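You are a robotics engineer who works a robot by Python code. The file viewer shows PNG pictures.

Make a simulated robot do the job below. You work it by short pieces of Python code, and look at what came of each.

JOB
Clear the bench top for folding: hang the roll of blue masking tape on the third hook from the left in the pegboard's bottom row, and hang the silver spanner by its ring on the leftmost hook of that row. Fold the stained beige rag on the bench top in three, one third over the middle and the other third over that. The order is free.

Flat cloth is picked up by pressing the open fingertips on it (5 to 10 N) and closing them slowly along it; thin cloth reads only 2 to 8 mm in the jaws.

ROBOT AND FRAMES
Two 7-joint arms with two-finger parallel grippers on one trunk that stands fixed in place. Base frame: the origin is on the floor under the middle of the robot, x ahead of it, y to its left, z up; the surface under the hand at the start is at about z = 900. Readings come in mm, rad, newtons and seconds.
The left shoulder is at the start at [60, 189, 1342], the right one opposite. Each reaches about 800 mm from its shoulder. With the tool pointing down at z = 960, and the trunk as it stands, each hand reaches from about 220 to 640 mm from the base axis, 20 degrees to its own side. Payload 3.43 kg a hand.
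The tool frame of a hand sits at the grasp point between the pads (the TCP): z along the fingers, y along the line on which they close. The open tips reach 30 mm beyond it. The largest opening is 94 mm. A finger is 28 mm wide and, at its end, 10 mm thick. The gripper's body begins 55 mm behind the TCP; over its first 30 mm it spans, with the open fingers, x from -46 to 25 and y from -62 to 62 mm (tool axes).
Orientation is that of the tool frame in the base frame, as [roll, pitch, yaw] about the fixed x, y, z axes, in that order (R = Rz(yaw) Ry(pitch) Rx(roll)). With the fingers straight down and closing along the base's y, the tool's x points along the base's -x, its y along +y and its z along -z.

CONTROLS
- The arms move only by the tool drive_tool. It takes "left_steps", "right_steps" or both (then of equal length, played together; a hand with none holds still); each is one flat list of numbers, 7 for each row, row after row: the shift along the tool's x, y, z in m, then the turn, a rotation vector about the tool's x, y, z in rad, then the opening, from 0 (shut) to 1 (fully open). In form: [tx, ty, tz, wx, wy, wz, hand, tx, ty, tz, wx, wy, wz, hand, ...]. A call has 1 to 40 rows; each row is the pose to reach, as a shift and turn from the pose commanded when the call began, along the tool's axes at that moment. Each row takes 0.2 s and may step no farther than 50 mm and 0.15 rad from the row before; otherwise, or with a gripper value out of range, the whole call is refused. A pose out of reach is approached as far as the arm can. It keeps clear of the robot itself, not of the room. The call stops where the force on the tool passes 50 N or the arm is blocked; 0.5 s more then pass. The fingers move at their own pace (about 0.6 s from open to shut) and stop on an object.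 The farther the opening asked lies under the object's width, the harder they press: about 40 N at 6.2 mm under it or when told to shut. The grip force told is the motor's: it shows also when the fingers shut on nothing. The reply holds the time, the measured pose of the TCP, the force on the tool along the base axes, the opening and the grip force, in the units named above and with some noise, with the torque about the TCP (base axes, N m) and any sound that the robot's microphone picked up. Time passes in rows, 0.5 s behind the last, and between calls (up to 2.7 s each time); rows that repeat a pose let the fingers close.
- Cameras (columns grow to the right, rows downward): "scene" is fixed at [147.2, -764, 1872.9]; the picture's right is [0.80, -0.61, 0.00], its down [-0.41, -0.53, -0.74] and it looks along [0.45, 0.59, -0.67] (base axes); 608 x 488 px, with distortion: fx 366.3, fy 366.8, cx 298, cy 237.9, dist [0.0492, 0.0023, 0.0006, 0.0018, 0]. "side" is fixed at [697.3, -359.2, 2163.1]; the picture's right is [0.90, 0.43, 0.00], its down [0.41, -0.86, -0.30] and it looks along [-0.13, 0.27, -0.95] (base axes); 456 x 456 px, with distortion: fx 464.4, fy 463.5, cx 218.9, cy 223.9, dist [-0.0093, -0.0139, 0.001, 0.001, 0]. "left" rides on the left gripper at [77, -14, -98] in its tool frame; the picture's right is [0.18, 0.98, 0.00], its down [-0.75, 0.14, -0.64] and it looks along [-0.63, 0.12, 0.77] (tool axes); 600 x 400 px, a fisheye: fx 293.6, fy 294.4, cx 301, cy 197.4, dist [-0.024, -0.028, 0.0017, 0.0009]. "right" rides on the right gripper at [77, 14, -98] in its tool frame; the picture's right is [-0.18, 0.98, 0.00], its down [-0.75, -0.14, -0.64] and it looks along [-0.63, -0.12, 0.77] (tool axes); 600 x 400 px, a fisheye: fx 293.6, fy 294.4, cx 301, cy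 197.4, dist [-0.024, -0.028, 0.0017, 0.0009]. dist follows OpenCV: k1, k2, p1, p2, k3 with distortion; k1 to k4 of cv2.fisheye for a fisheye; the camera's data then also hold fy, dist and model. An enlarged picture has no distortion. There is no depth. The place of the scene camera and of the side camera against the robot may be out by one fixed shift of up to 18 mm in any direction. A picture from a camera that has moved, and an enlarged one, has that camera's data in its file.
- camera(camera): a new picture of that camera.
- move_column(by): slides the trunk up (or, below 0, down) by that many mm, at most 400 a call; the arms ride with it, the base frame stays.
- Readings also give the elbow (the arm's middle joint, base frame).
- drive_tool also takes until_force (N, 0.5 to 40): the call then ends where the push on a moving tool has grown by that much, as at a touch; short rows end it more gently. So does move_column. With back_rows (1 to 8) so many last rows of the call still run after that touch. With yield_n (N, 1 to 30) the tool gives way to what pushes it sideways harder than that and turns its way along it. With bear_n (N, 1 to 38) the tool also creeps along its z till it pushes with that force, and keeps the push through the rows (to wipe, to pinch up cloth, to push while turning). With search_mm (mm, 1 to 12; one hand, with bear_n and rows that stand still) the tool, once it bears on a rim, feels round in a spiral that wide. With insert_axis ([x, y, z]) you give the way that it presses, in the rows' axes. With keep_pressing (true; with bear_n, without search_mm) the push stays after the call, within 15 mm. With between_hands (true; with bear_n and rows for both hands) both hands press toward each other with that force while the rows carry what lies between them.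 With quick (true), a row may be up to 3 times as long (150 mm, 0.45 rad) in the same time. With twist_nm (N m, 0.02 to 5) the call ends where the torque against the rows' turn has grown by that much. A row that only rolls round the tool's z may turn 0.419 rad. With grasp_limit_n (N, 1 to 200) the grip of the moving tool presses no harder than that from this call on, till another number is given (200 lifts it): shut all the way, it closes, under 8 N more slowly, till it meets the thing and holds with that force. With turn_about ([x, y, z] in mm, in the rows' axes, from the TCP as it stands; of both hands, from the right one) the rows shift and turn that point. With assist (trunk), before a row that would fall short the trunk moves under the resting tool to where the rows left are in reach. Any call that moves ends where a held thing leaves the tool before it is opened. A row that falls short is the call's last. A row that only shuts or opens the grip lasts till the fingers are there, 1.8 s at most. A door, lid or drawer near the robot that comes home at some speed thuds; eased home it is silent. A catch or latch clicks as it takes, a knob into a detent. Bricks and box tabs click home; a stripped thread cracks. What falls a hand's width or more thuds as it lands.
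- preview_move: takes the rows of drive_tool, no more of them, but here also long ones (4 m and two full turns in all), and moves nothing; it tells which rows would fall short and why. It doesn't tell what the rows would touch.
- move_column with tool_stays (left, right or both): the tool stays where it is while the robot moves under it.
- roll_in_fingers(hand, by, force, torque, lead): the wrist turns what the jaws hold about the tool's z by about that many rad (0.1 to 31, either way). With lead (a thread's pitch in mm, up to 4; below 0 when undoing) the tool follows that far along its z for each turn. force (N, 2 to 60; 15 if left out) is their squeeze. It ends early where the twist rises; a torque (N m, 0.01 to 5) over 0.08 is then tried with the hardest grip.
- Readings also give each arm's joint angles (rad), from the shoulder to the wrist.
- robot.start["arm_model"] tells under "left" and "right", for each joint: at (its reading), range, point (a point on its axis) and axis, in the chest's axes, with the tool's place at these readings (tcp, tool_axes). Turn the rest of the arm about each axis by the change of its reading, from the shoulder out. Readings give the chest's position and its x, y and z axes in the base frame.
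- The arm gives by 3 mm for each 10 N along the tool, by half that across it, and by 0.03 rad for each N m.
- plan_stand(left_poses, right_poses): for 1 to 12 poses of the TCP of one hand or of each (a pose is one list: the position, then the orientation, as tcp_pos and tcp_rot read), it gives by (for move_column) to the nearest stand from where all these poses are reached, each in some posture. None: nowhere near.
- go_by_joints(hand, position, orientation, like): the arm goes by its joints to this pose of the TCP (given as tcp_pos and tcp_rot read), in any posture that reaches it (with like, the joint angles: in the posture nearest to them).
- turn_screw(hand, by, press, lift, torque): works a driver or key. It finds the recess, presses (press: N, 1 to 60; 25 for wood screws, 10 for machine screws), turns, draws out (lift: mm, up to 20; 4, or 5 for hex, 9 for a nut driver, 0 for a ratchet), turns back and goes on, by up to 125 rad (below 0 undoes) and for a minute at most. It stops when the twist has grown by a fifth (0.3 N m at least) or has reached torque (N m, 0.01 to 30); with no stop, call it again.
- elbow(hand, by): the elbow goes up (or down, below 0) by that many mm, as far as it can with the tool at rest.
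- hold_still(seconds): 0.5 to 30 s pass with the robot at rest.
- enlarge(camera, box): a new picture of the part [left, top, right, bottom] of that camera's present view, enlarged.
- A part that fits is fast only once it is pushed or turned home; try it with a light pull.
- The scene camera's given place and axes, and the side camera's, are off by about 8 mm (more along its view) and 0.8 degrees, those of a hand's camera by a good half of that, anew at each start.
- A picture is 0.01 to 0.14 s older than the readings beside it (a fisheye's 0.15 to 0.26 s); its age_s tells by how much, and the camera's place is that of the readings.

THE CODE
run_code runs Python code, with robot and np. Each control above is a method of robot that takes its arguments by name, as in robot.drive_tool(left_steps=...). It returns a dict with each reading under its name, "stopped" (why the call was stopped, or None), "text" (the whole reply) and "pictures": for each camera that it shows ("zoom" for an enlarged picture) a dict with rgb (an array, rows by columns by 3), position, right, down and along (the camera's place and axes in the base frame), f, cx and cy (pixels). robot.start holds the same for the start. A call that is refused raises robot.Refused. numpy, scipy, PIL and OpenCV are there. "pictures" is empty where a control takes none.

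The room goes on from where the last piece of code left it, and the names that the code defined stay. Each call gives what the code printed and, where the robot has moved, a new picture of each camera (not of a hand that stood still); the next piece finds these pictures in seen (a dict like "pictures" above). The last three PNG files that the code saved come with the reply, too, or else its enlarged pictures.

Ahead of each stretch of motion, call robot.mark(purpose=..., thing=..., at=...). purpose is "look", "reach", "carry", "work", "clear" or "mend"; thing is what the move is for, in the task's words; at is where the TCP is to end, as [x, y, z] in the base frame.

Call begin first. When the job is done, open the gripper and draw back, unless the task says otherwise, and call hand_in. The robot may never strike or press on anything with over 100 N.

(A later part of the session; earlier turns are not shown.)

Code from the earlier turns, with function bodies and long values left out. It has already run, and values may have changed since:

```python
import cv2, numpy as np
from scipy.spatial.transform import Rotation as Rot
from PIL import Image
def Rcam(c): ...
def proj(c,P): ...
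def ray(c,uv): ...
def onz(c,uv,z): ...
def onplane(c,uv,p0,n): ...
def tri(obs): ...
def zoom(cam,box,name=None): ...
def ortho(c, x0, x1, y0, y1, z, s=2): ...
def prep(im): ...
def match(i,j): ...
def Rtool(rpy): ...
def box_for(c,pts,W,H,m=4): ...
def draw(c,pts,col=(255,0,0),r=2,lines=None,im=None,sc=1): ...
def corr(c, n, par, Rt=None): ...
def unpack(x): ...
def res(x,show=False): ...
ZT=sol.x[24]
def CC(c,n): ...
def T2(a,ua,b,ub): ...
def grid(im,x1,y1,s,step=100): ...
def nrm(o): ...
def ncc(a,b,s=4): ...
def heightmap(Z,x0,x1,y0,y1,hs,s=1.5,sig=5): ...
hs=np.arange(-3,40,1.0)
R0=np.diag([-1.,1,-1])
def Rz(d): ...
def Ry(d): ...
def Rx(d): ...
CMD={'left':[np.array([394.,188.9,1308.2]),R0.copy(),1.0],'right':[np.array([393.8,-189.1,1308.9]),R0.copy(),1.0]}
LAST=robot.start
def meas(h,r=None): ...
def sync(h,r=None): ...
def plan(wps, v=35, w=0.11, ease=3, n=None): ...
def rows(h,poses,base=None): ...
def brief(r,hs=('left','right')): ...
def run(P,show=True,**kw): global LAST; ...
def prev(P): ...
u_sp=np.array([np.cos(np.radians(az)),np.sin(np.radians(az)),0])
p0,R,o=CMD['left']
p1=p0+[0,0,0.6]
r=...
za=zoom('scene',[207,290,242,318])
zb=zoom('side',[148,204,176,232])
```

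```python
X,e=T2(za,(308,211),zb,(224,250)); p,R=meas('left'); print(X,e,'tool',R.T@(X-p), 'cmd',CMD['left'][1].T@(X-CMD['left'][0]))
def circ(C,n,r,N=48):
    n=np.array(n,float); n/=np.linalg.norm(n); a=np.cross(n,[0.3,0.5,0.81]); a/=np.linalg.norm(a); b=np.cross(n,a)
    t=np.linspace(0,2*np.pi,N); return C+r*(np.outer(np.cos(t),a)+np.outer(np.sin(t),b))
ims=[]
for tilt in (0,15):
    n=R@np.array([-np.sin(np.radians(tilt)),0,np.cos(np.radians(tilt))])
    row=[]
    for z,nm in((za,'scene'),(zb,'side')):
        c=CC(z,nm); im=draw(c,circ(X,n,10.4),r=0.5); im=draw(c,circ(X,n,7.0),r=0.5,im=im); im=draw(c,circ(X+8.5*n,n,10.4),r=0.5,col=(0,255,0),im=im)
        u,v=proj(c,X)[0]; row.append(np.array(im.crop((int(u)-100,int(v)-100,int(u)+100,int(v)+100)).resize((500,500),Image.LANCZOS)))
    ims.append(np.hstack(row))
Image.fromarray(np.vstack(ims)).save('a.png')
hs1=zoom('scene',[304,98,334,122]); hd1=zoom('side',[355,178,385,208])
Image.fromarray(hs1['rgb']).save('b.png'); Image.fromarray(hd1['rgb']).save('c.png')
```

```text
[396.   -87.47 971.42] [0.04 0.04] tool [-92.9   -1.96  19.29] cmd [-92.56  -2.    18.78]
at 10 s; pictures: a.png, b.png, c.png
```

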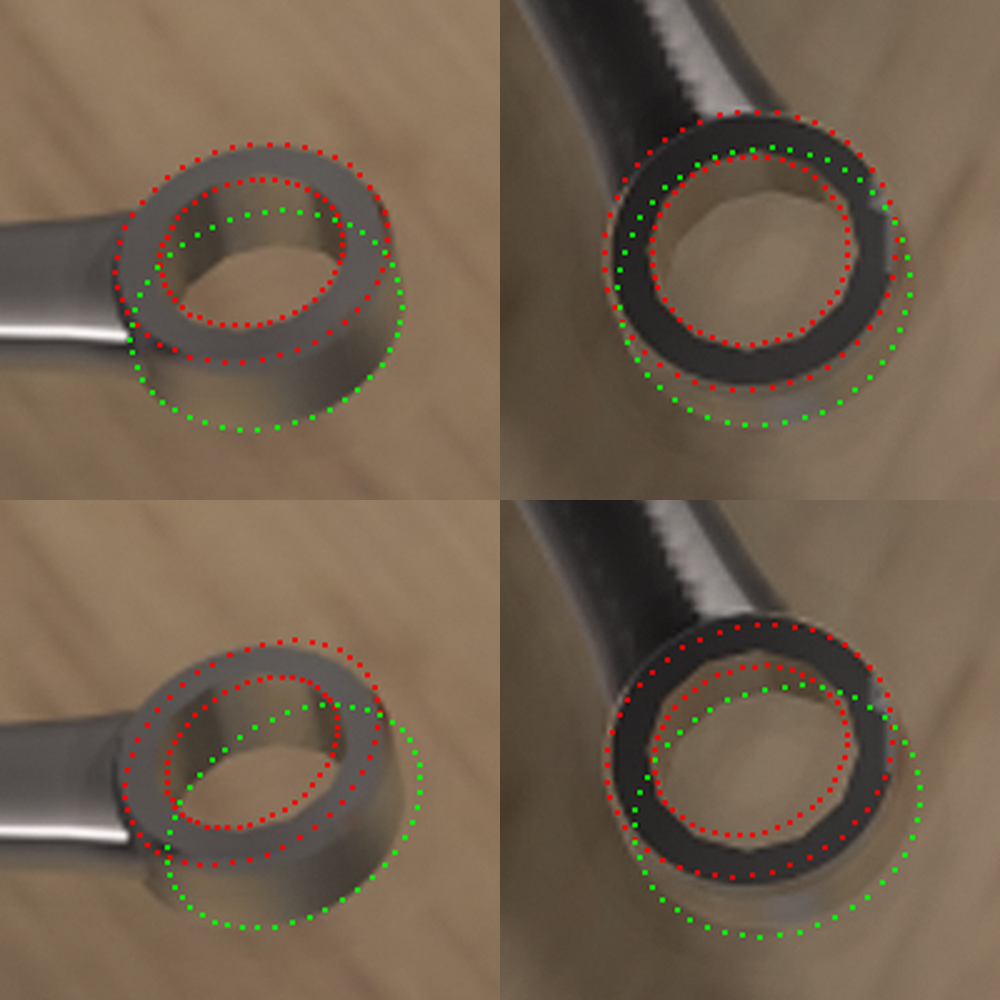

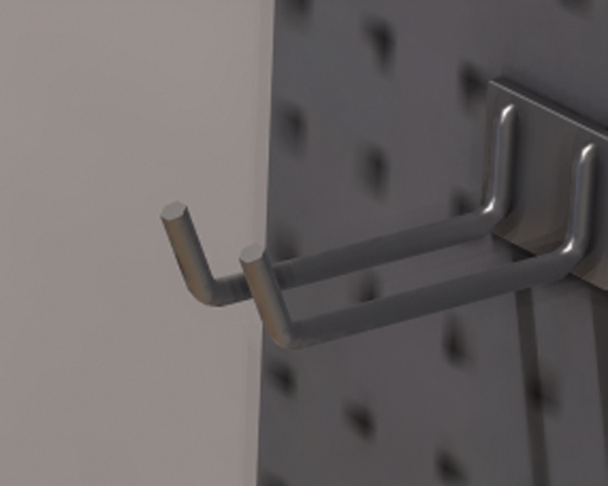

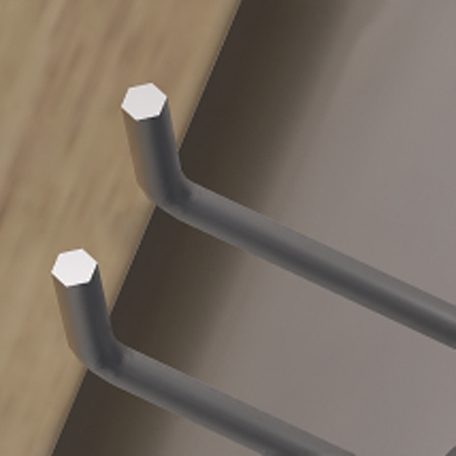

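```python
c=CC(hs1,'scene'); cd=CC(hd1,'side')
Tip,e=T2(hs1,(174,211),hd1,(144,101)); print(Tip,e)
print(onplane(c,[(174,211),(190,250),(203,283),(235,290),(350,257),(470,224)],Tip,[0,1,0]))
print(onplane(cd,[(144,101),(155,165),(185,202),(300,256),(450,327)],Tip,[0,1,0]))
RING=np.array([-92.7,-1.0,23.5])
def Rpitch(phi,yaw=0): return Rz(yaw)@Ry(-(90-phi))@R0
def ringpose(C,phi): R=Rpitch(phi); return np.array(C,float)-R@RING,R
print(Rpitch(48))
td=np.array([-np.cos(np.radians(68)),0,np.sin(np.radians(68))])
pH,RH=ringpose(Tip+16*td,48); print(pH)
P=plan({'left':[((410,25,1130),Rpitch(76,-15),None),((590,15,1335),Rpitch(54,-2),None),(pH+[-22,0,0],RH,None),(pH,RH,None)]},v=38)
prev(P)
for p,R,o in P['left']: print(p,p+R@RING)
```

```text
[ 792.89    6.68 1438.97] [0.09 0.09]
[[ 792.78    6.68 1439.03]
 [ 796.74    6.68 1430.8 ]
 [ 800.01    6.68 1423.77]
 [ 807.62    6.68 1420.39]
 [ 834.98    6.68 1419.23]
 [ 864.29    6.68 1417.7 ]]
[[ 792.97    6.68 1438.82]
 [ 798.55    6.68 1425.66]
 [ 803.95    6.68 1420.22]
 [ 818.15    6.68 1419.27]
 [ 836.68    6.68 1417.9 ]]
[[-0.74  0.    0.67]
 [ 0.    1.    0.  ]
 [-0.67  0.   -0.74]]
[ 702.29    7.68 1409.24]
19 rows: every row is in reach
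[324.63 -29.07 995.04] [400.32 -82.94 972.32]
[ 332.65  -20.76 1009.5 ] [411.14 -71.46 989.12]
[ 346.51   -7.25 1033.49] [ 429.15  -52.51 1017.07]
[ 364.22    7.43 1062.47] [ 450.92  -31.24 1050.86]
[ 383.4    18.82 1091.95] [ 473.14  -13.55 1085.25]
[ 404.18   24.69 1121.93] [ 495.93   -2.24 1120.22]
[ 426.13   24.83 1151.71] [ 518.99    2.16 1155.05]
[ 448.85   24.12 1180.9 ] [ 542.23    5.32 1189.51]
[ 472.27   22.99 1209.53] [ 565.64    7.69 1223.45]
[ 496.35   21.53 1237.58] [ 589.26    9.37 1256.73]
[ 521.08   19.86 1265.05] [ 613.13   10.45 1289.21]
[ 546.46   18.05 1291.91] [ 637.37   11.   1320.74]
[ 572.5    16.2  1318.13] [ 662.1    11.08 1351.16]
[ 598.85   14.3  1344.02] [ 687.1    10.67 1380.71]
[ 623.12   11.7  1371.82] [ 709.87    9.29 1412.01]
[ 649.59    8.99 1397.45] [ 734.89    7.58 1440.67]
[ 677.62    7.69 1409.15] [ 762.24    6.69 1453.7 ]
[ 696.12    7.68 1409.24] [ 780.73    6.68 1453.8 ]
[ 702.29    7.68 1409.24] [ 786.9     6.68 1453.8 ]
at 10 s; pictures: scene, side
```

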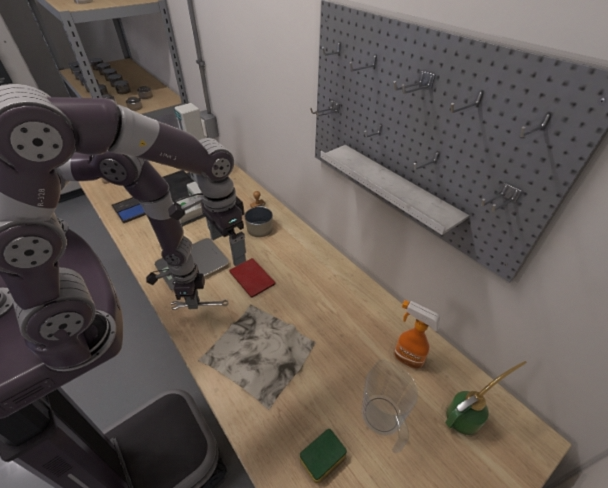

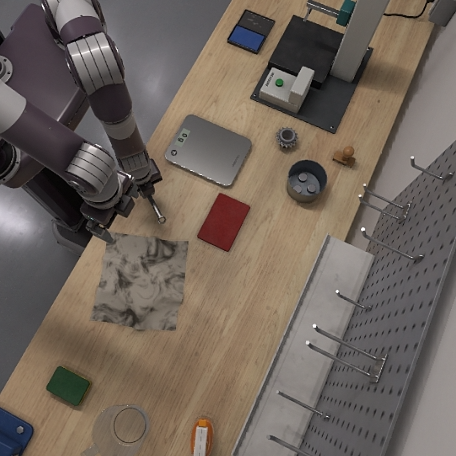

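```python
robot.mark(purpose='carry',thing='silver spanner',at=[float(x) for x in pH])
P=plan({'left':[((410,25,1130),Rpitch(76,-15),None),((590,15,1335),Rpitch(54,-2),None),(pH+[-30,0,-4],RH,None),(pH,RH,None)]},v=36,ease=4)
r=run(P)
za=zoom('scene',[294,92,330,122]); zb=zoom('side',[348,170,384,206])
```

```text
t 15.0 stopped: None
left [ 704.8   10.  1412.3] err [2.51 2.32 3.06] [ 0.2  -0.11 -0.2 ] F [0.6, 0.9, -1.1] open 13.4 grip 39.9 q [-0.342, 0.909, -0.084, 0.712, -0.286, 0.918, 0.429]
["left joints allow a turn about the tool's z of: [3.316, -2.443]"]
at 15 s; pictures: scene, left, side, 089_zoom.png, 090_zoom.png
```

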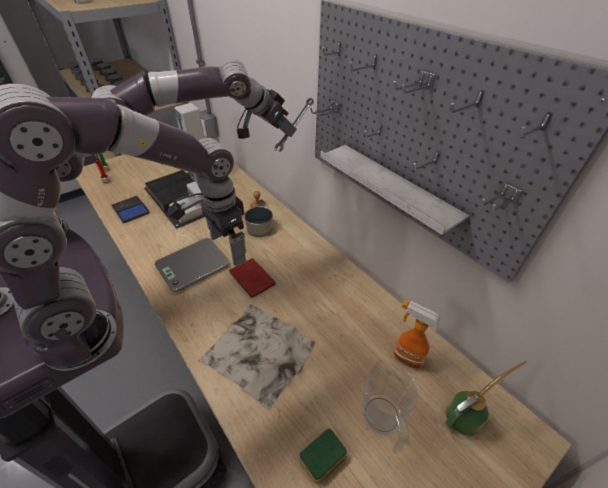

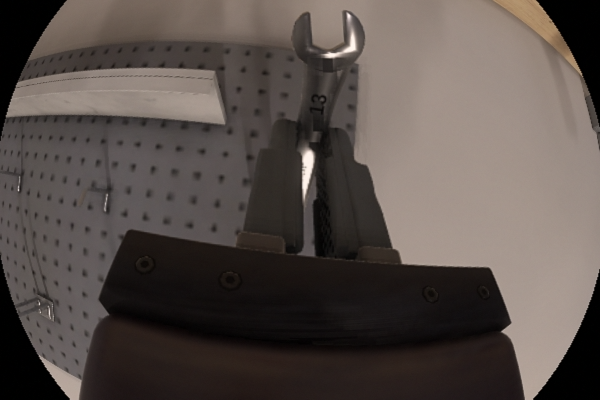

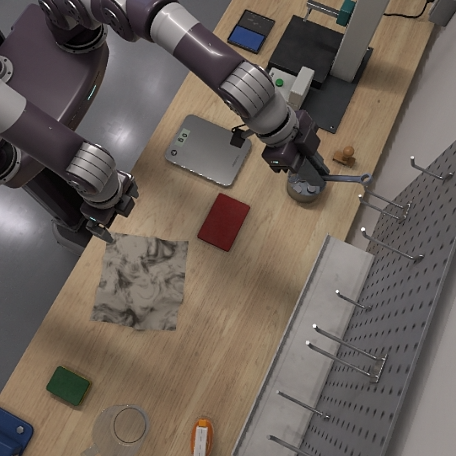

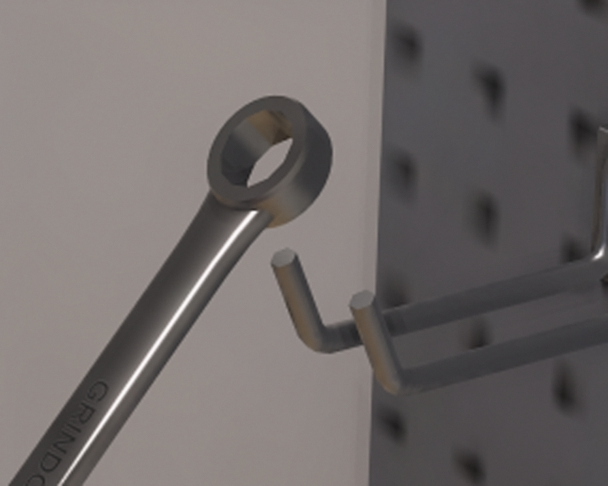

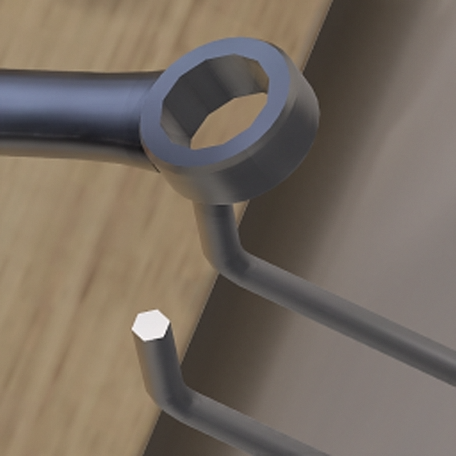

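```python
X,e=T2(za,(258,150),zb,(214,103)); p,R=meas('left'); print(X,e,'tool',R.T@(X-p))
print('tips',T2(za,(285,257),hd1,(144,101)),T2(za,(362,299),zb,(151,325)))
rc=robot.camera(camera='side'); print(rc['text'])
za=zoom('scene',[294,92,330,122]); zb=zoom('side',[348,170,384,206])
n=R[:,2]; row=[]
for z,nm in((za,'scene'),(zb,'side')):
    c=CC(z,nm); im=draw(c,circ(X,n,10.3),r=0.5); im=draw(c,circ(X,n,7.2),r=0.5,im=im); im=draw(c,circ(X+8.5*n,n,10.3),r=0.5,col=(0,255,0),im=im)
    row.append(np.array(im)[:456])
Image.fromarray(np.hstack(row)).save('a.png')
print(LAST['chest position'],LAST['chest axes'])
```

```text
[ 786.71    7.13 1459.83] [0.1 0.1] tool [-92.65  -2.42  19.66]
tips (array([ 792.9 ,    6.53, 1439.17]), array([0.03, 0.03])) (array([ 792.87,  -15.31, 1439.08]), array([0.24, 0.24]))
taken
[2.8, -0.7, 1342.4] [[1.0, 0.0, -0.002], [0.0, 1.0, 0.0006], [0.002, -0.0006, 1.0]]
at 15 s; pictures: a.png
```

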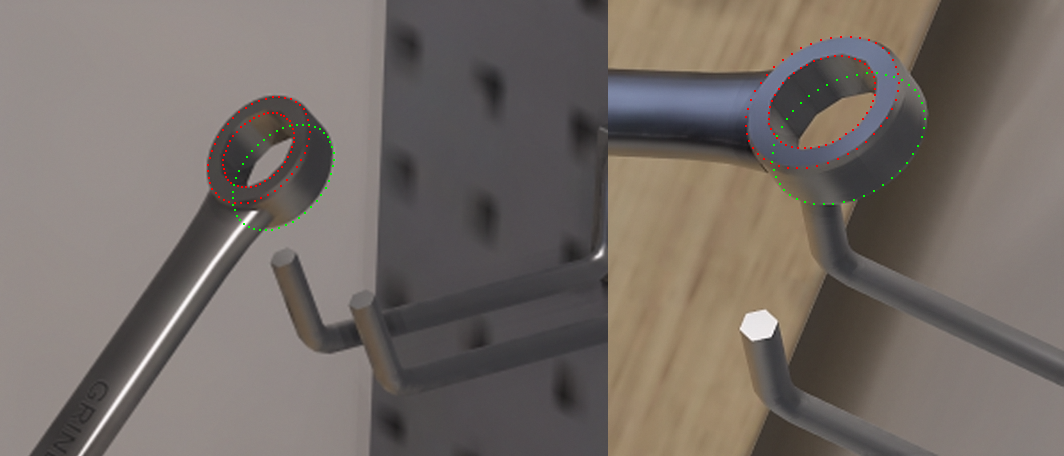

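```python
OFF=X+4.25*n-(CMD['left'][0]+CMD['left'][1]@RING); print(OFF)
def ringrows(l,o=0.0): return {'left':[ringpose(np.array([x,6.6,z])-OFF,phi)+(o,) for x,z,phi in l]}
r=run(ringrows([(789.4,1453.5,48),(789.5,1449,48),(790.0,1445.5,48),(790.6,1444.0,48)]),until_force=3)
def ringcheck():
    global za,zb
    p,R=meas('left'); Xe=p+R@np.array([-92.65,-2.42,19.66]); n=R[:,2]; print('ring mid by readings',Xe+4.25*n)
    za=zoom('scene',[297,95,333,125]); zb=zoom('side',[352,174,388,210]); row=[]
    for z,nm in((za,'scene'),(zb,'side')):
        c=CC(z,nm); im=draw(c,circ(Xe,n,10.3),r=0.5); im=draw(c,circ(Xe,n,7.2),r=0.5,im=im); row.append(np.array(im)[:456]); print(proj(c,Xe))
    Image.fromarray(np.hstack(row)).save('a.png')
ringcheck()
```

```text
[2.66 0.45 2.88]
t 16.6 stopped: None
left [ 704.4    8.  1398.2] err [1.07 0.85 1.64] [ 0.2  -0.11 -0.2 ] F [0.4, -0.2, -0.9] open 13.4 grip 39.7 q [-0.342, 0.885, -0.052, 0.764, -0.3, 0.86, 0.454]
["left joints allow a turn about the tool's z of: [3.316, -2.443]"]
ring mid by readings [ 789.15    5.13 1442.58]
[[214.77 186.42]]
[[123.3  104.86]]
at 17 s; pictures: scene, left, side, a.png
```

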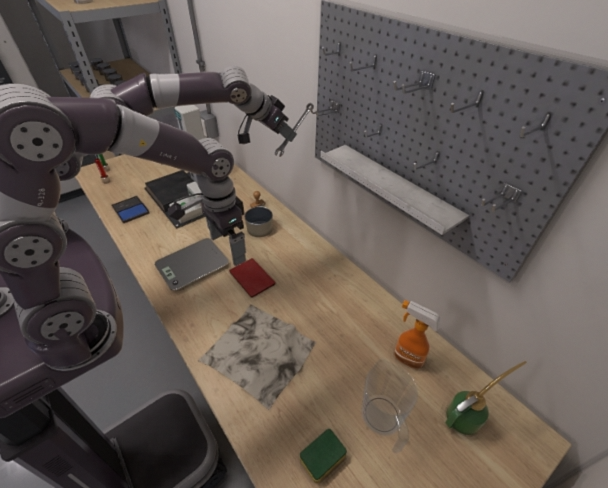

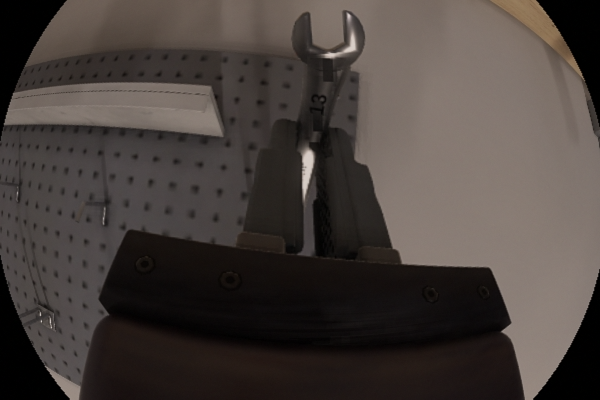

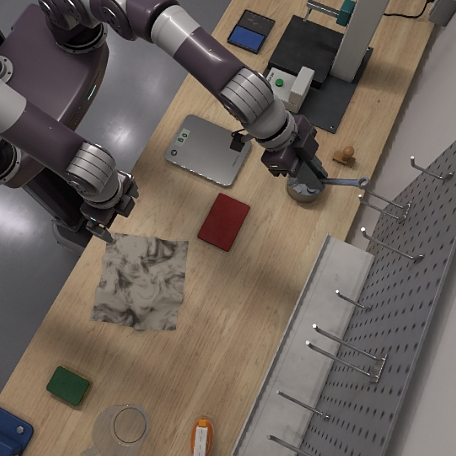

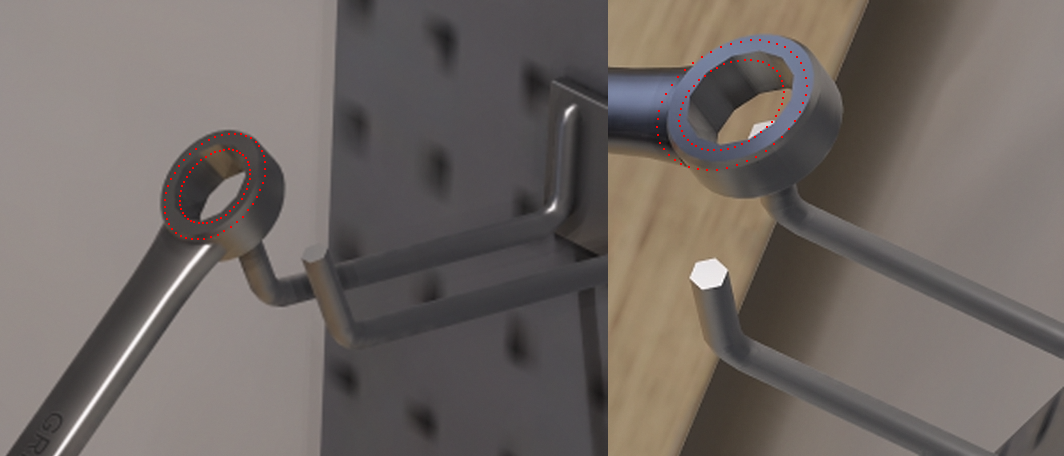

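```python
X,e=T2(za,(214,185),zb,(133,96)); n=CMD['left'][1][:,2]; print(X+4.25*n,e)
OFF=X+4.25*n-(CMD['left'][0]+CMD['left'][1]@RING); print(OFF)
l=[(791.4,1441,48),(793.4,1437.5,48),(795.2,1434,48),(796.8,1430.6,47),(798.2,1427.8,45),(799.6,1425.4,42),(801.2,1423.6,38.5),(803,1422.3,35),(805,1421.3,31.5),(807.5,1420.7,28),(810,1420.3,24.5),(812.5,1420.1,21)]
P=ringrows(l)
robot.mark(purpose='carry',thing='silver spanner',at=[float(x) for x in P['left'][-1][0]])
r=run(P,until_force=6)
ringcheck()
```

```text
[ 790.1     6.92 1442.07] [0.27 0.27]
[2.15 0.77 0.95]
t 20.6 stopped: None
left [ 756.4    6.8 1342. ] err [ 1.21 -0.03  0.97] [ 0.16 -0.16  0.26] F [0.1, -0.4, -1.1] open 13.4 grip 40.0 q [-0.347, 0.731, 0.534, 0.656, -1.473, 0.33, 1.595]
["left joints allow a turn about the tool's z of: [4.887, -1.92]"]
ring mid by readings [ 811.72    4.42 1420.07]
[[306.61 287.8 ]]
[[216.31 240.94]]
at 21 s; pictures: scene, left, side, a.png
```

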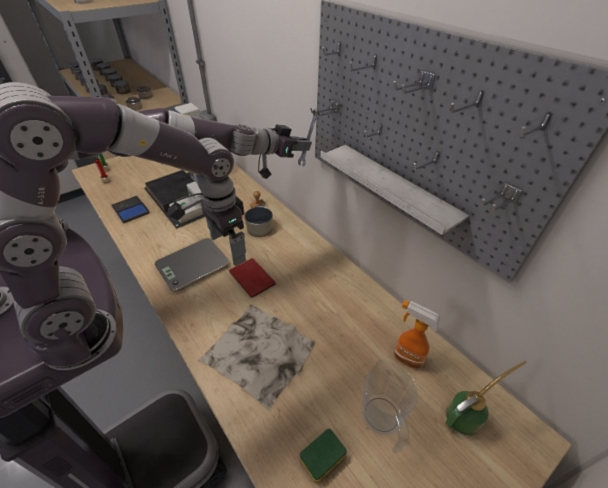

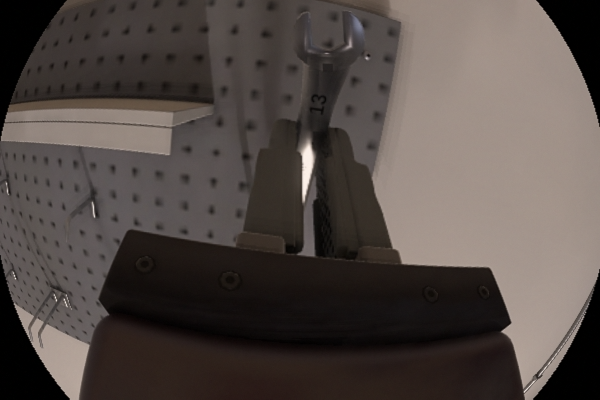

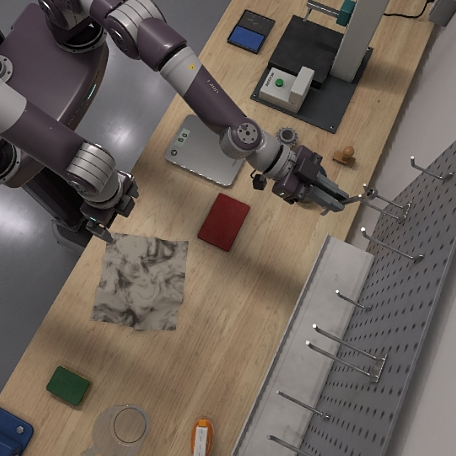

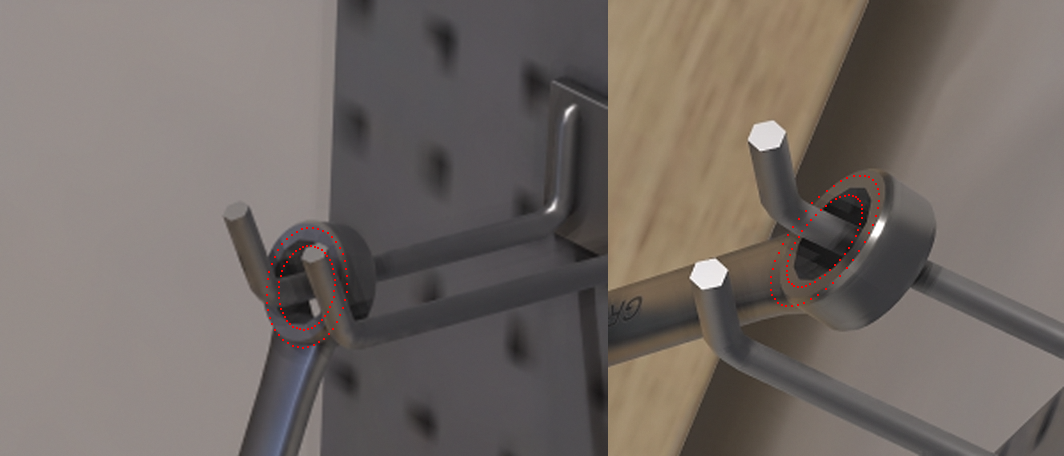

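```python
l=[(815,1420,18),(818,1419.8,15),(821,1419.5,12),(823.5,1419.2,9),(826,1418.8,6),(828,1418,3),(829,1416.5,1.5),(829,1415.0,1.5)]
P=ringrows(l); prev(P)
robot.mark(purpose='carry',thing='silver spanner',at=[float(x) for x in P['left'][-1][0]])
r=run(P,until_force=5)
ringcheck()
```

```text
8 rows: every row is in reach
t 23.9 stopped: None
left [ 801.4    6.2 1324.7] err [ 0.47 -0.63  2.7 ] [ 0.04  0.21 -0.29] F [0.3, 0.2, -0.7] open 13.4 grip 40.0 q [-0.326, 1.084, 0.654, 0.063, -2.108, 0.377, 2.15]
["left joints allow a turn about the tool's z of: [5.585, -0.873]"]
ring mid by readings [ 828.05    3.58 1416.59]
[[376.32 291.92]]
[[313.58 306.57]]
at 24 s; pictures: scene, left, side, a.png
```

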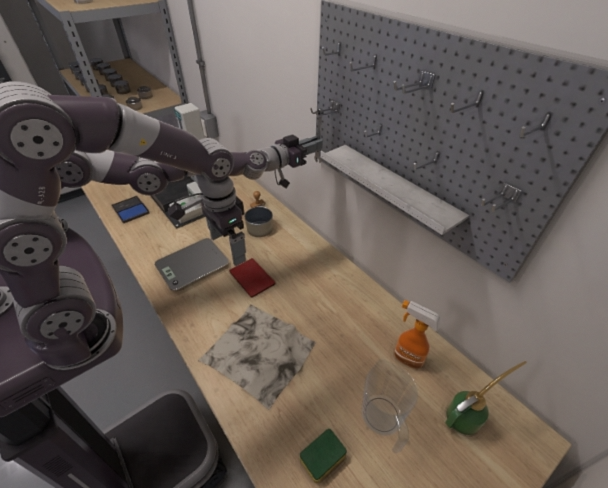

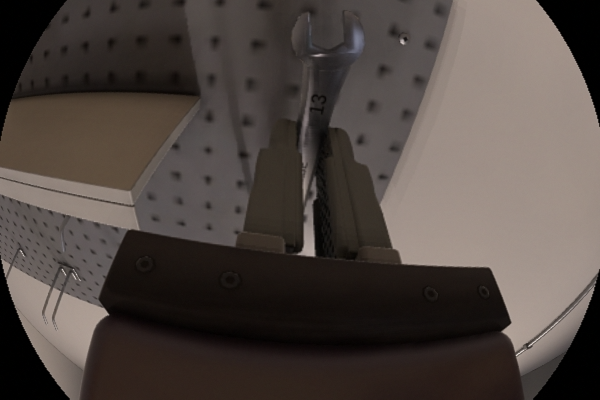

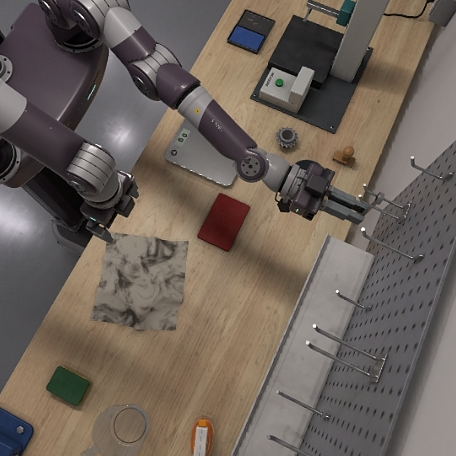

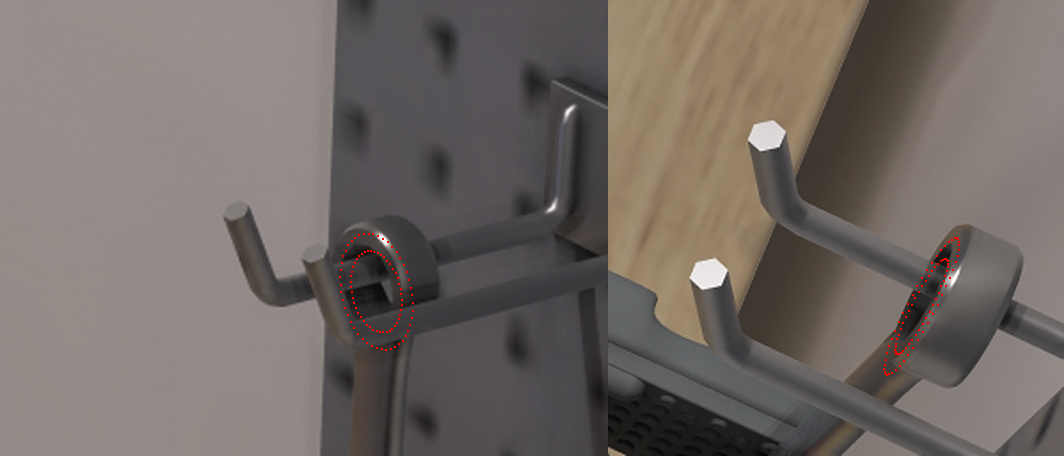

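```python
p0,R,o=CMD['left']
robot.mark(purpose='clear',thing='silver spanner',at=[float(p0[0]-70),float(p0[1]),float(p0[2])])
p1=p0+[0,0,-1.8]
P={'left':[(p1,R,0.0),(p1,R,20/94),(p1,R,32/94),(p1,R,40/94)]}
for d,phi in ((6,2),(18,4),(34,7),(50,10),(63,13),(70,15)):
    P['left'].append((p1+[-d,0,0],Rpitch(phi),40/94))
r=run(P)
za=zoom('scene',[270,85,370,185])
```

```text
t 26.8 stopped: None
left [ 731.1    6.4 1319.6] err [ 0.17 -0.43 -0.6 ] [ 0.07  0.23 -0.18] F [-0.2, -0.5, 0.7] open 40.3 grip 0.0 q [-0.367, 0.548, 0.932, 0.529, -1.976, 0.384, 2.101]
["left joints allow a turn about the tool's z of: [5.411, -1.396]"]
at 27 s; pictures: scene, left, side, 109_zoom.png
```

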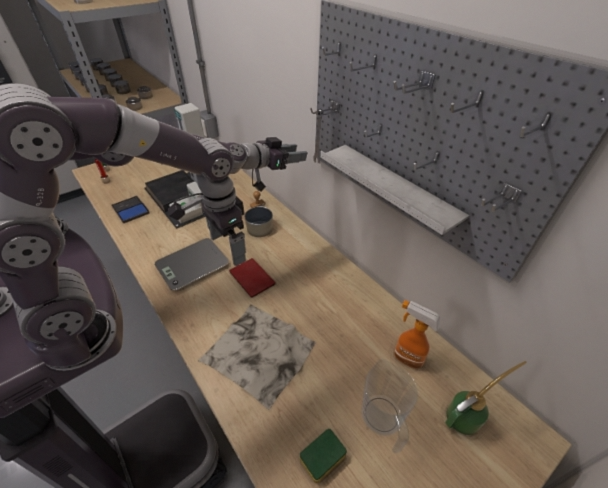

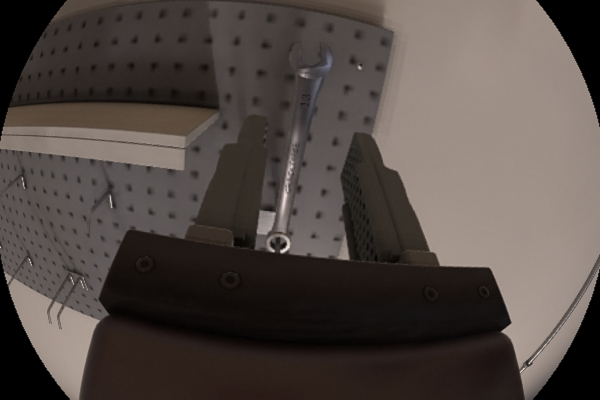

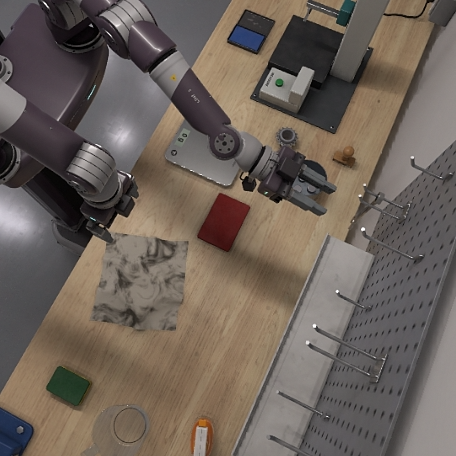

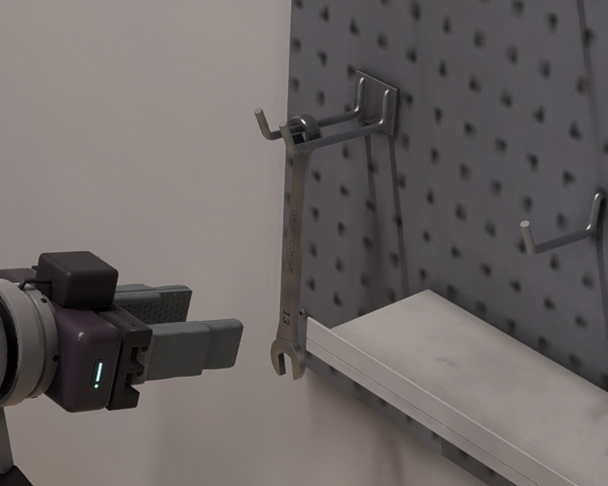

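```python
zs2=zoom('scene',[190,295,325,415]); zd2=zoom('side',[82,222,198,338]); zr2=zoom('right',[165,0,385,140])
Z=[CC(zs2,'scene'),CC(zd2,'side'),CC(zr2,'right')]
x0,x1,y0,y1=235,575,-420,-70
HM,Q=heightmap(Z,x0,x1,y0,y1,hs,s=2,sig=6); HM=cv2.medianBlur(HM.astype(np.float32),5)
HMs=cv2.GaussianBlur(HM,(0,0),3)
o=ortho(Z[0],x0,x1,y0,y1,ZT+HMs,2); o2=ortho(Z[1],x0,x1,y0,y1,ZT+HMs,2)
Image.fromarray(np.hstack([grid(o,x1,y1,2,50),grid(o2,x1,y1,2,50)])).save('hm.png')
e1=zoom('scene',[268,312,318,352]); e2=zoom('side',[150,285,195,335])
Image.fromarray(e1['rgb']).save('e1.png'); Image.fromarray(e2['rgb']).save('e2.png')
```

```text
at 27 s; pictures: hm.png, e1.png, e2.png
```

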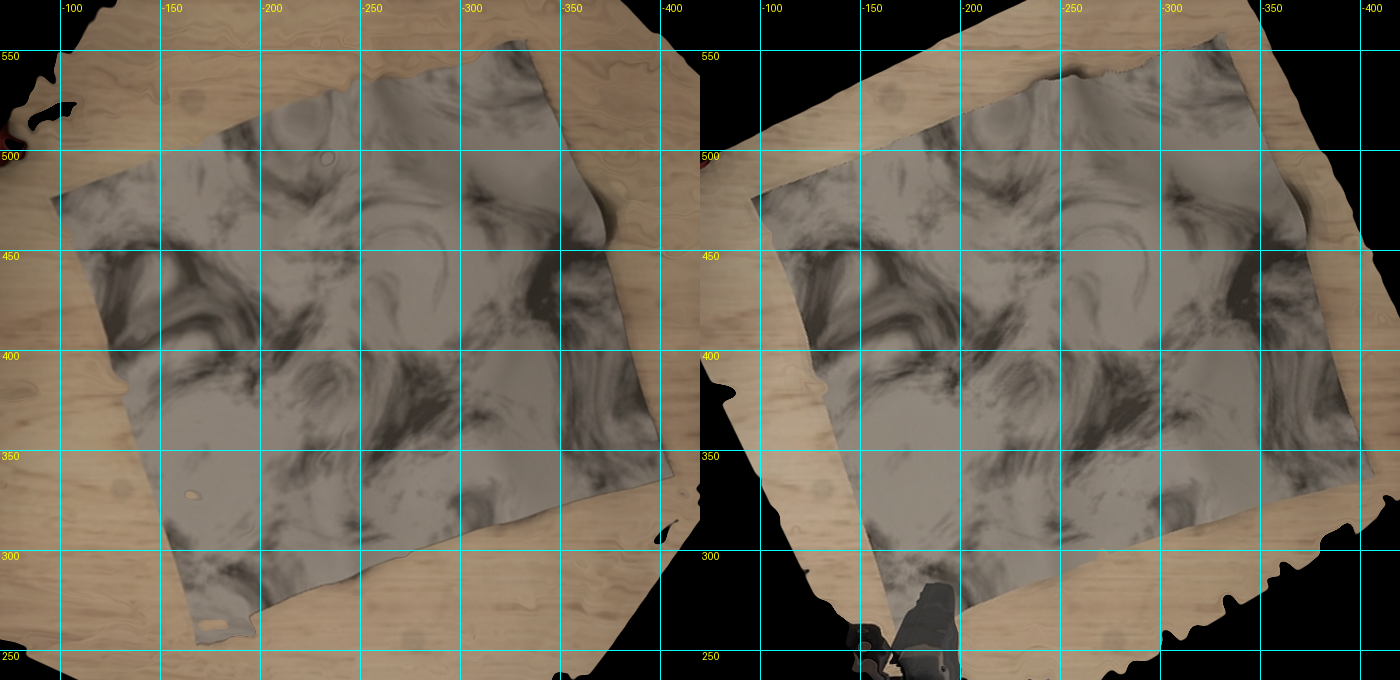

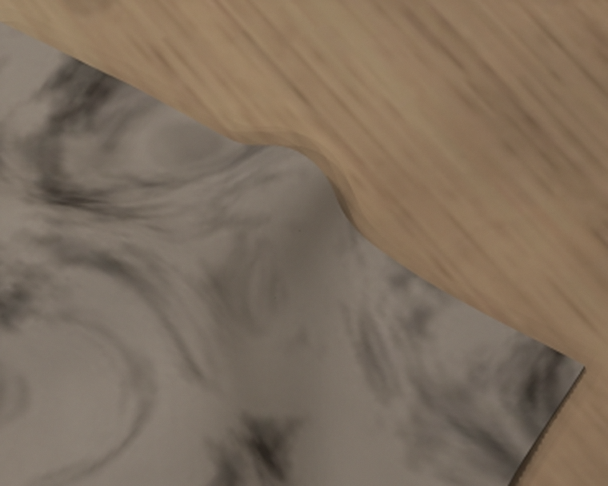

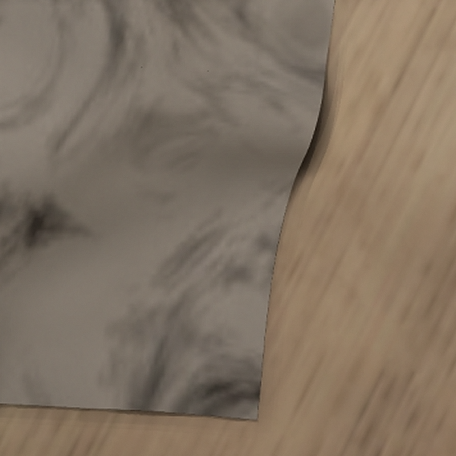

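```python
ZT=901.0
def dirv(a): return np.array([np.cos(np.radians(a)),np.sin(np.radians(a)),0])
A=np.array([476,-95.3,0]); B=np.array([555,-333,0]); nA,nB=21.0,15.0
OP=30; OV=4.5; LAT=27
gA=A+LAT*dirv(nA-90)-(OV+OP/2)*dirv(nA); gB=B+LAT*dirv(nB+90)-(OV+OP/2)*dirv(nB)
RA=Rz(nA-90)@R0; RB=Rz(nB+90)@R0
print(gA,gB,np.linalg.norm(gA-gB))
hz=np.array([0,0,1.])
wp={'left':[((660,0,1250),Rpitch(42,-10),38),((540,-65,1110),Rpitch(76,-42),34),(gA+1005*hz,RA,OP),(gA+956*hz,RA,OP)],
    'right':[((425,-235,1250),Rz(30)@R0,76),((490,-295,1110),Rz(76)@R0,50),(gB+1005*hz,RB,OP),(gB+956*hz,RB,OP)]}
P=plan(wp,v=38,w=0.12,ease=3); prev(P)
for (p,R,o),(p2,R2,o2) in zip(P['left'],P['right']): print(p,p-205*R[:,2],p2,round(np.linalg.norm(p-205*R[:,2]-p2+205*R2[:,2])))
for zz in (1180,):
    print(robot.plan_stand(left_poses=[[400,-120,zz]+list(Rot.from_matrix(RA).as_euler('xyz')),[300,50,zz]+list(Rot.from_matrix(Rz(-90)@R0).as_euler('xyz')),[300,50,930]+list(Rot.from_matrix(Rz(-90)@R0).as_euler('xyz'))],right_poses=[[465,-305,zz]+list(Rot.from_matrix(RB).as_euler('xyz')),[300,-150,zz]+list(Rot.from_matrix(Rz(90)@R0).as_euler('xyz')),[300,-150,930]+list(Rot.from_matrix(Rz(90)@R0).as_euler('xyz'))])['text'])
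```

```text
[ 467.47 -127.49    0.  ] [ 529.18 -311.97    0.  ] 194.5186353575533
21 rows: every row is in reach
[ 728.42    6.82 1317.91] [ 531.44    7.77 1374.67] [ 394.79 -190.88 1307.18] 278
[ 720.83    6.64 1310.88] [ 527.37   10.59 1378.56] [ 397.85 -196.22 1301.78] 276
[ 708.03    5.9  1298.73] [ 521.75   15.17 1383.79] [ 403.19 -204.98 1292.07] 275
[ 692.42    4.4  1283.4 ] [ 516.66   20.11 1387.75] [ 409.99 -215.27 1279.28] 276
[ 676.5     2.4  1267.26] [ 512.95   23.98 1388.95] [ 417.22 -225.24 1265.32] 279
[ 660.25    0.04 1250.27] [ 510.01   26.43 1387.22] [ 424.88 -234.85 1250.24] 283
[ 643.54   -3.99 1232.34] [ 507.98   26.76 1383.01] [ 433.18 -244.47 1233.64] 287
[ 626.51  -10.72 1213.62] [ 507.29   24.23 1376.68] [ 442.12 -254.24 1215.43] 289
[ 609.87  -19.21 1194.87] [ 507.51   18.9  1368.36] [ 451.17 -263.51 1196.64] 290
[ 593.47  -28.91 1175.93] [ 508.04   10.9  1357.97] [ 460.27 -272.22 1177.3 ] 288
[ 577.07  -39.55 1156.45] [ 508.2     0.27 1345.38] [ 469.46 -280.3  1157.28] 284
[ 560.41  -50.91 1136.04] [ 507.23  -12.95 1330.34] [ 478.78 -287.64 1136.35] 276
[ 543.32  -62.73 1114.32] [ 504.1   -28.59 1312.62] [ 488.2  -293.95 1114.33] 266
[ 526.49  -75.12 1094.55] [ 498.39  -46.44 1295.58] [ 497.3  -298.78 1094.55] 252
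[ 510.3   -88.59 1078.44] [ 491.47  -66.45 1281.37] [ 506.05 -302.76 1078.44] 237
[ 494.63 -102.4  1062.38] [ 483.66  -87.64 1266.56] [ 514.52 -306.3  1062.38] 221
[ 479.28 -116.41 1042.72] [ 474.95 -109.72 1247.57] [ 522.8  -309.57 1042.72] 206
[ 467.76 -127.22 1011.07] [ 467.67 -127.05 1216.07] [ 529.02 -311.91 1011.07] 195
[ 467.47 -127.49  980.48] [ 467.47 -127.49 1185.48] [ 529.18 -311.97  980.48] 195
[ 467.47 -127.49  962.12] [ 467.47 -127.49 1167.12] [ 529.18 -311.97  962.12] 195
[ 467.47 -127.49  956.  ] [ 467.47 -127.49 1161.  ] [ 529.18 -311.97  956.  ] 195
by: None
at 27 s; pictures: scene, side
```

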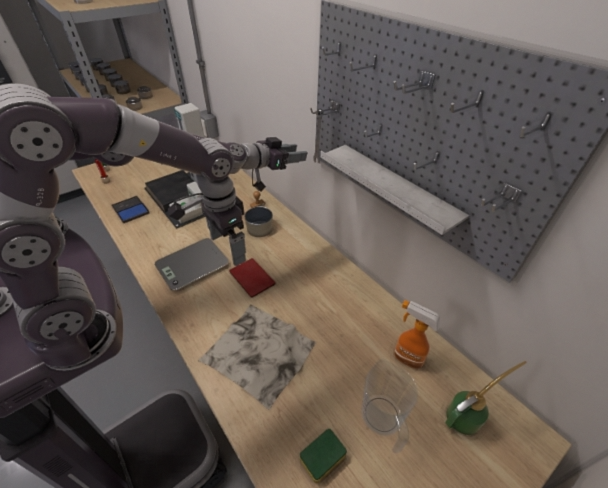

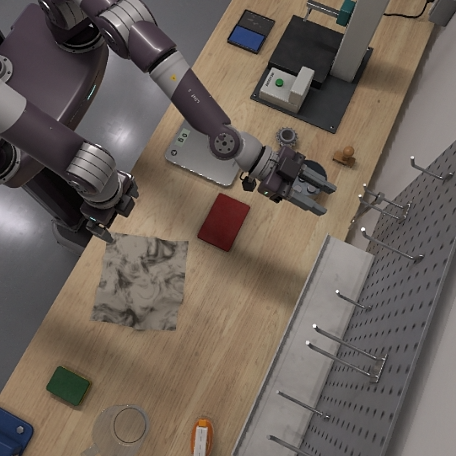

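```python
RL,RR=Rz(-90)@R0,Rz(90)@R0
def pose6(p,R): return [float(x) for x in list(p)+list(Rot.from_matrix(R).as_euler('xyz'))]
for h,p,R in [('left',[400,-120,1180],RA),('left',[400,-120,1150],RA),('left',[300,50,1180],RL),('left',[300,50,935],RL),('left',[450,50,1000],RL),('left',[270,50,932],RL),
              ('right',[465,-305,1180],RB),('right',[465,-305,1150],RB),('right',[300,-150,1180],RR),('right',[300,-150,935],RR),('right',[450,-150,1000],RR),('right',[270,-150,932],RR)]:
    print(h,p,robot.plan_stand(**{h+'_poses':[pose6(p,R)]})['text'])
seqL=[(gA+932*hz,RA),([400,-125,1100],RA),([370,-60,1175],Rz(-80)@R0),([310,50,1150],RL),([450,50,1000],RL),([400,50,945],RL),([300,50,932],RL)]
seqR=[(gB+932*hz,RB),([462,-310,1100],RB),([405,-255,1175],Rz(100)@R0),([310,-150,1150],RR),([450,-150,1000],RR),([400,-150,945],RR),([300,-150,932],RR)]
prev({'left':P['left']+[(np.array(p,float),R,0.3) for p,R in seqL],'right':P['right']+[(np.array(p,float),R,0.3) for p,R in seqR]})
```

```text
left [400, -120, 1180] by: None
left [400, -120, 1150] by: None
left [300, 50, 1180] by: 0.0
left [300, 50, 935] by: 0.0
left [450, 50, 1000] by: 0.0
left [270, 50, 932] by: 0.0
right [465, -305, 1180] by: 0.0
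right [465, -305, 1150] by: 0.0
right [300, -150, 1180] by: 0.0
right [300, -150, 935] by: 0.0
right [450, -150, 1000] by: 0.0
right [270, -150, 932] by: 0.0
28 rows: every row is in reach
at 27 s; pictures: scene, side
```

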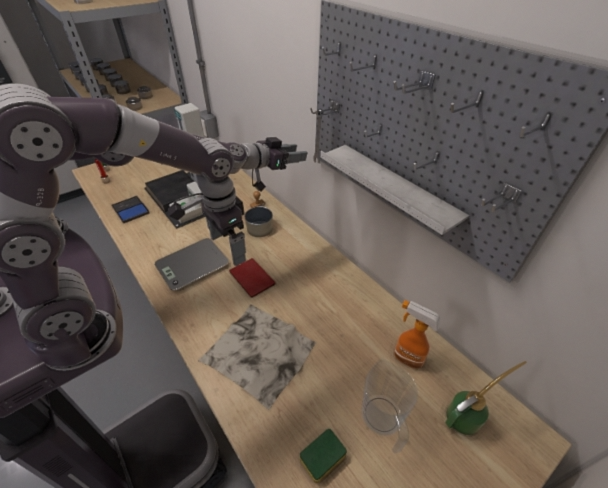

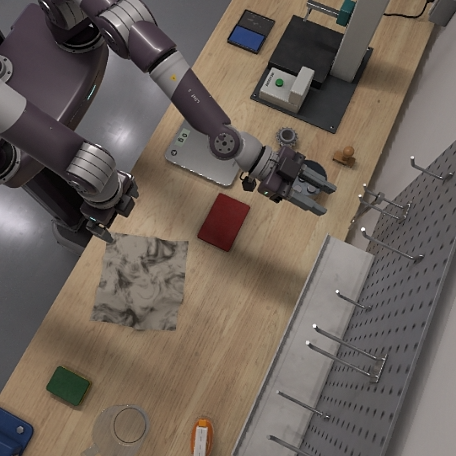

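```python
robot.mark(purpose='reach',thing='stained beige rag',at=[float(gA[0]),float(gA[1]),932.])
r=run(P)
zL=zoom('left',[200,20,420,260]); zR=zoom('right',[180,20,400,260])
def fingers(h,z=None,gap=None):
    p,R=meas(h); g=(gap or LAST[h+'_opening'])/2+1; out=[]
    for s in (-1,1):
        q=[p+R@np.array([x,s*y,30]) for x,y in((-14,g),(14,g),(14,g+9),(-14,g+9),(-14,g))]
        if z is not None: q=[np.r_[a[:2],z] for a in q]
        out.append(q)
    return out
ims=[]
for h,z in (('left',zL),('right',zR)):
    c=CC(z,h); im=None
    for q in fingers(h,ZT+1): im=draw(c,q,lines=True,r=1,im=im)
    for q in fingers(h): im=draw(c,q,lines=True,r=1,im=im,col=(0,255,0))
    ims.append(np.array(im))
Image.fromarray(np.hstack(ims)).save('a.png')
```

```text
t 32.0 stopped: None
left [ 469.1 -127.9  958.7] err [ 1.63 -0.41  2.7 ] [ 0.14 -0.04  0.04] F [-0.2, -0.5, 0.6] open 30.6 grip 0.0 q [-0.66, 1.468, -0.099, 1.115, -0.002, 0.656, -0.543]
right [ 526.8 -312.3  956.5] err [-2.38 -0.33  0.5 ] [-0.15  0.11 -0.06] F [-0.1, -0.2, -0.8] open 29.9 grip 0.1 q [0.255, 1.222, 0.258, 1.112, -0.007, 0.548, -2.079]
["left joints allow a turn about the tool's z of: [2.443, -3.491]", "right joints allow a turn about the tool's z of: [5.061, -0.873]"]
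at 32 s; pictures: scene, right, left, side, a.png
```

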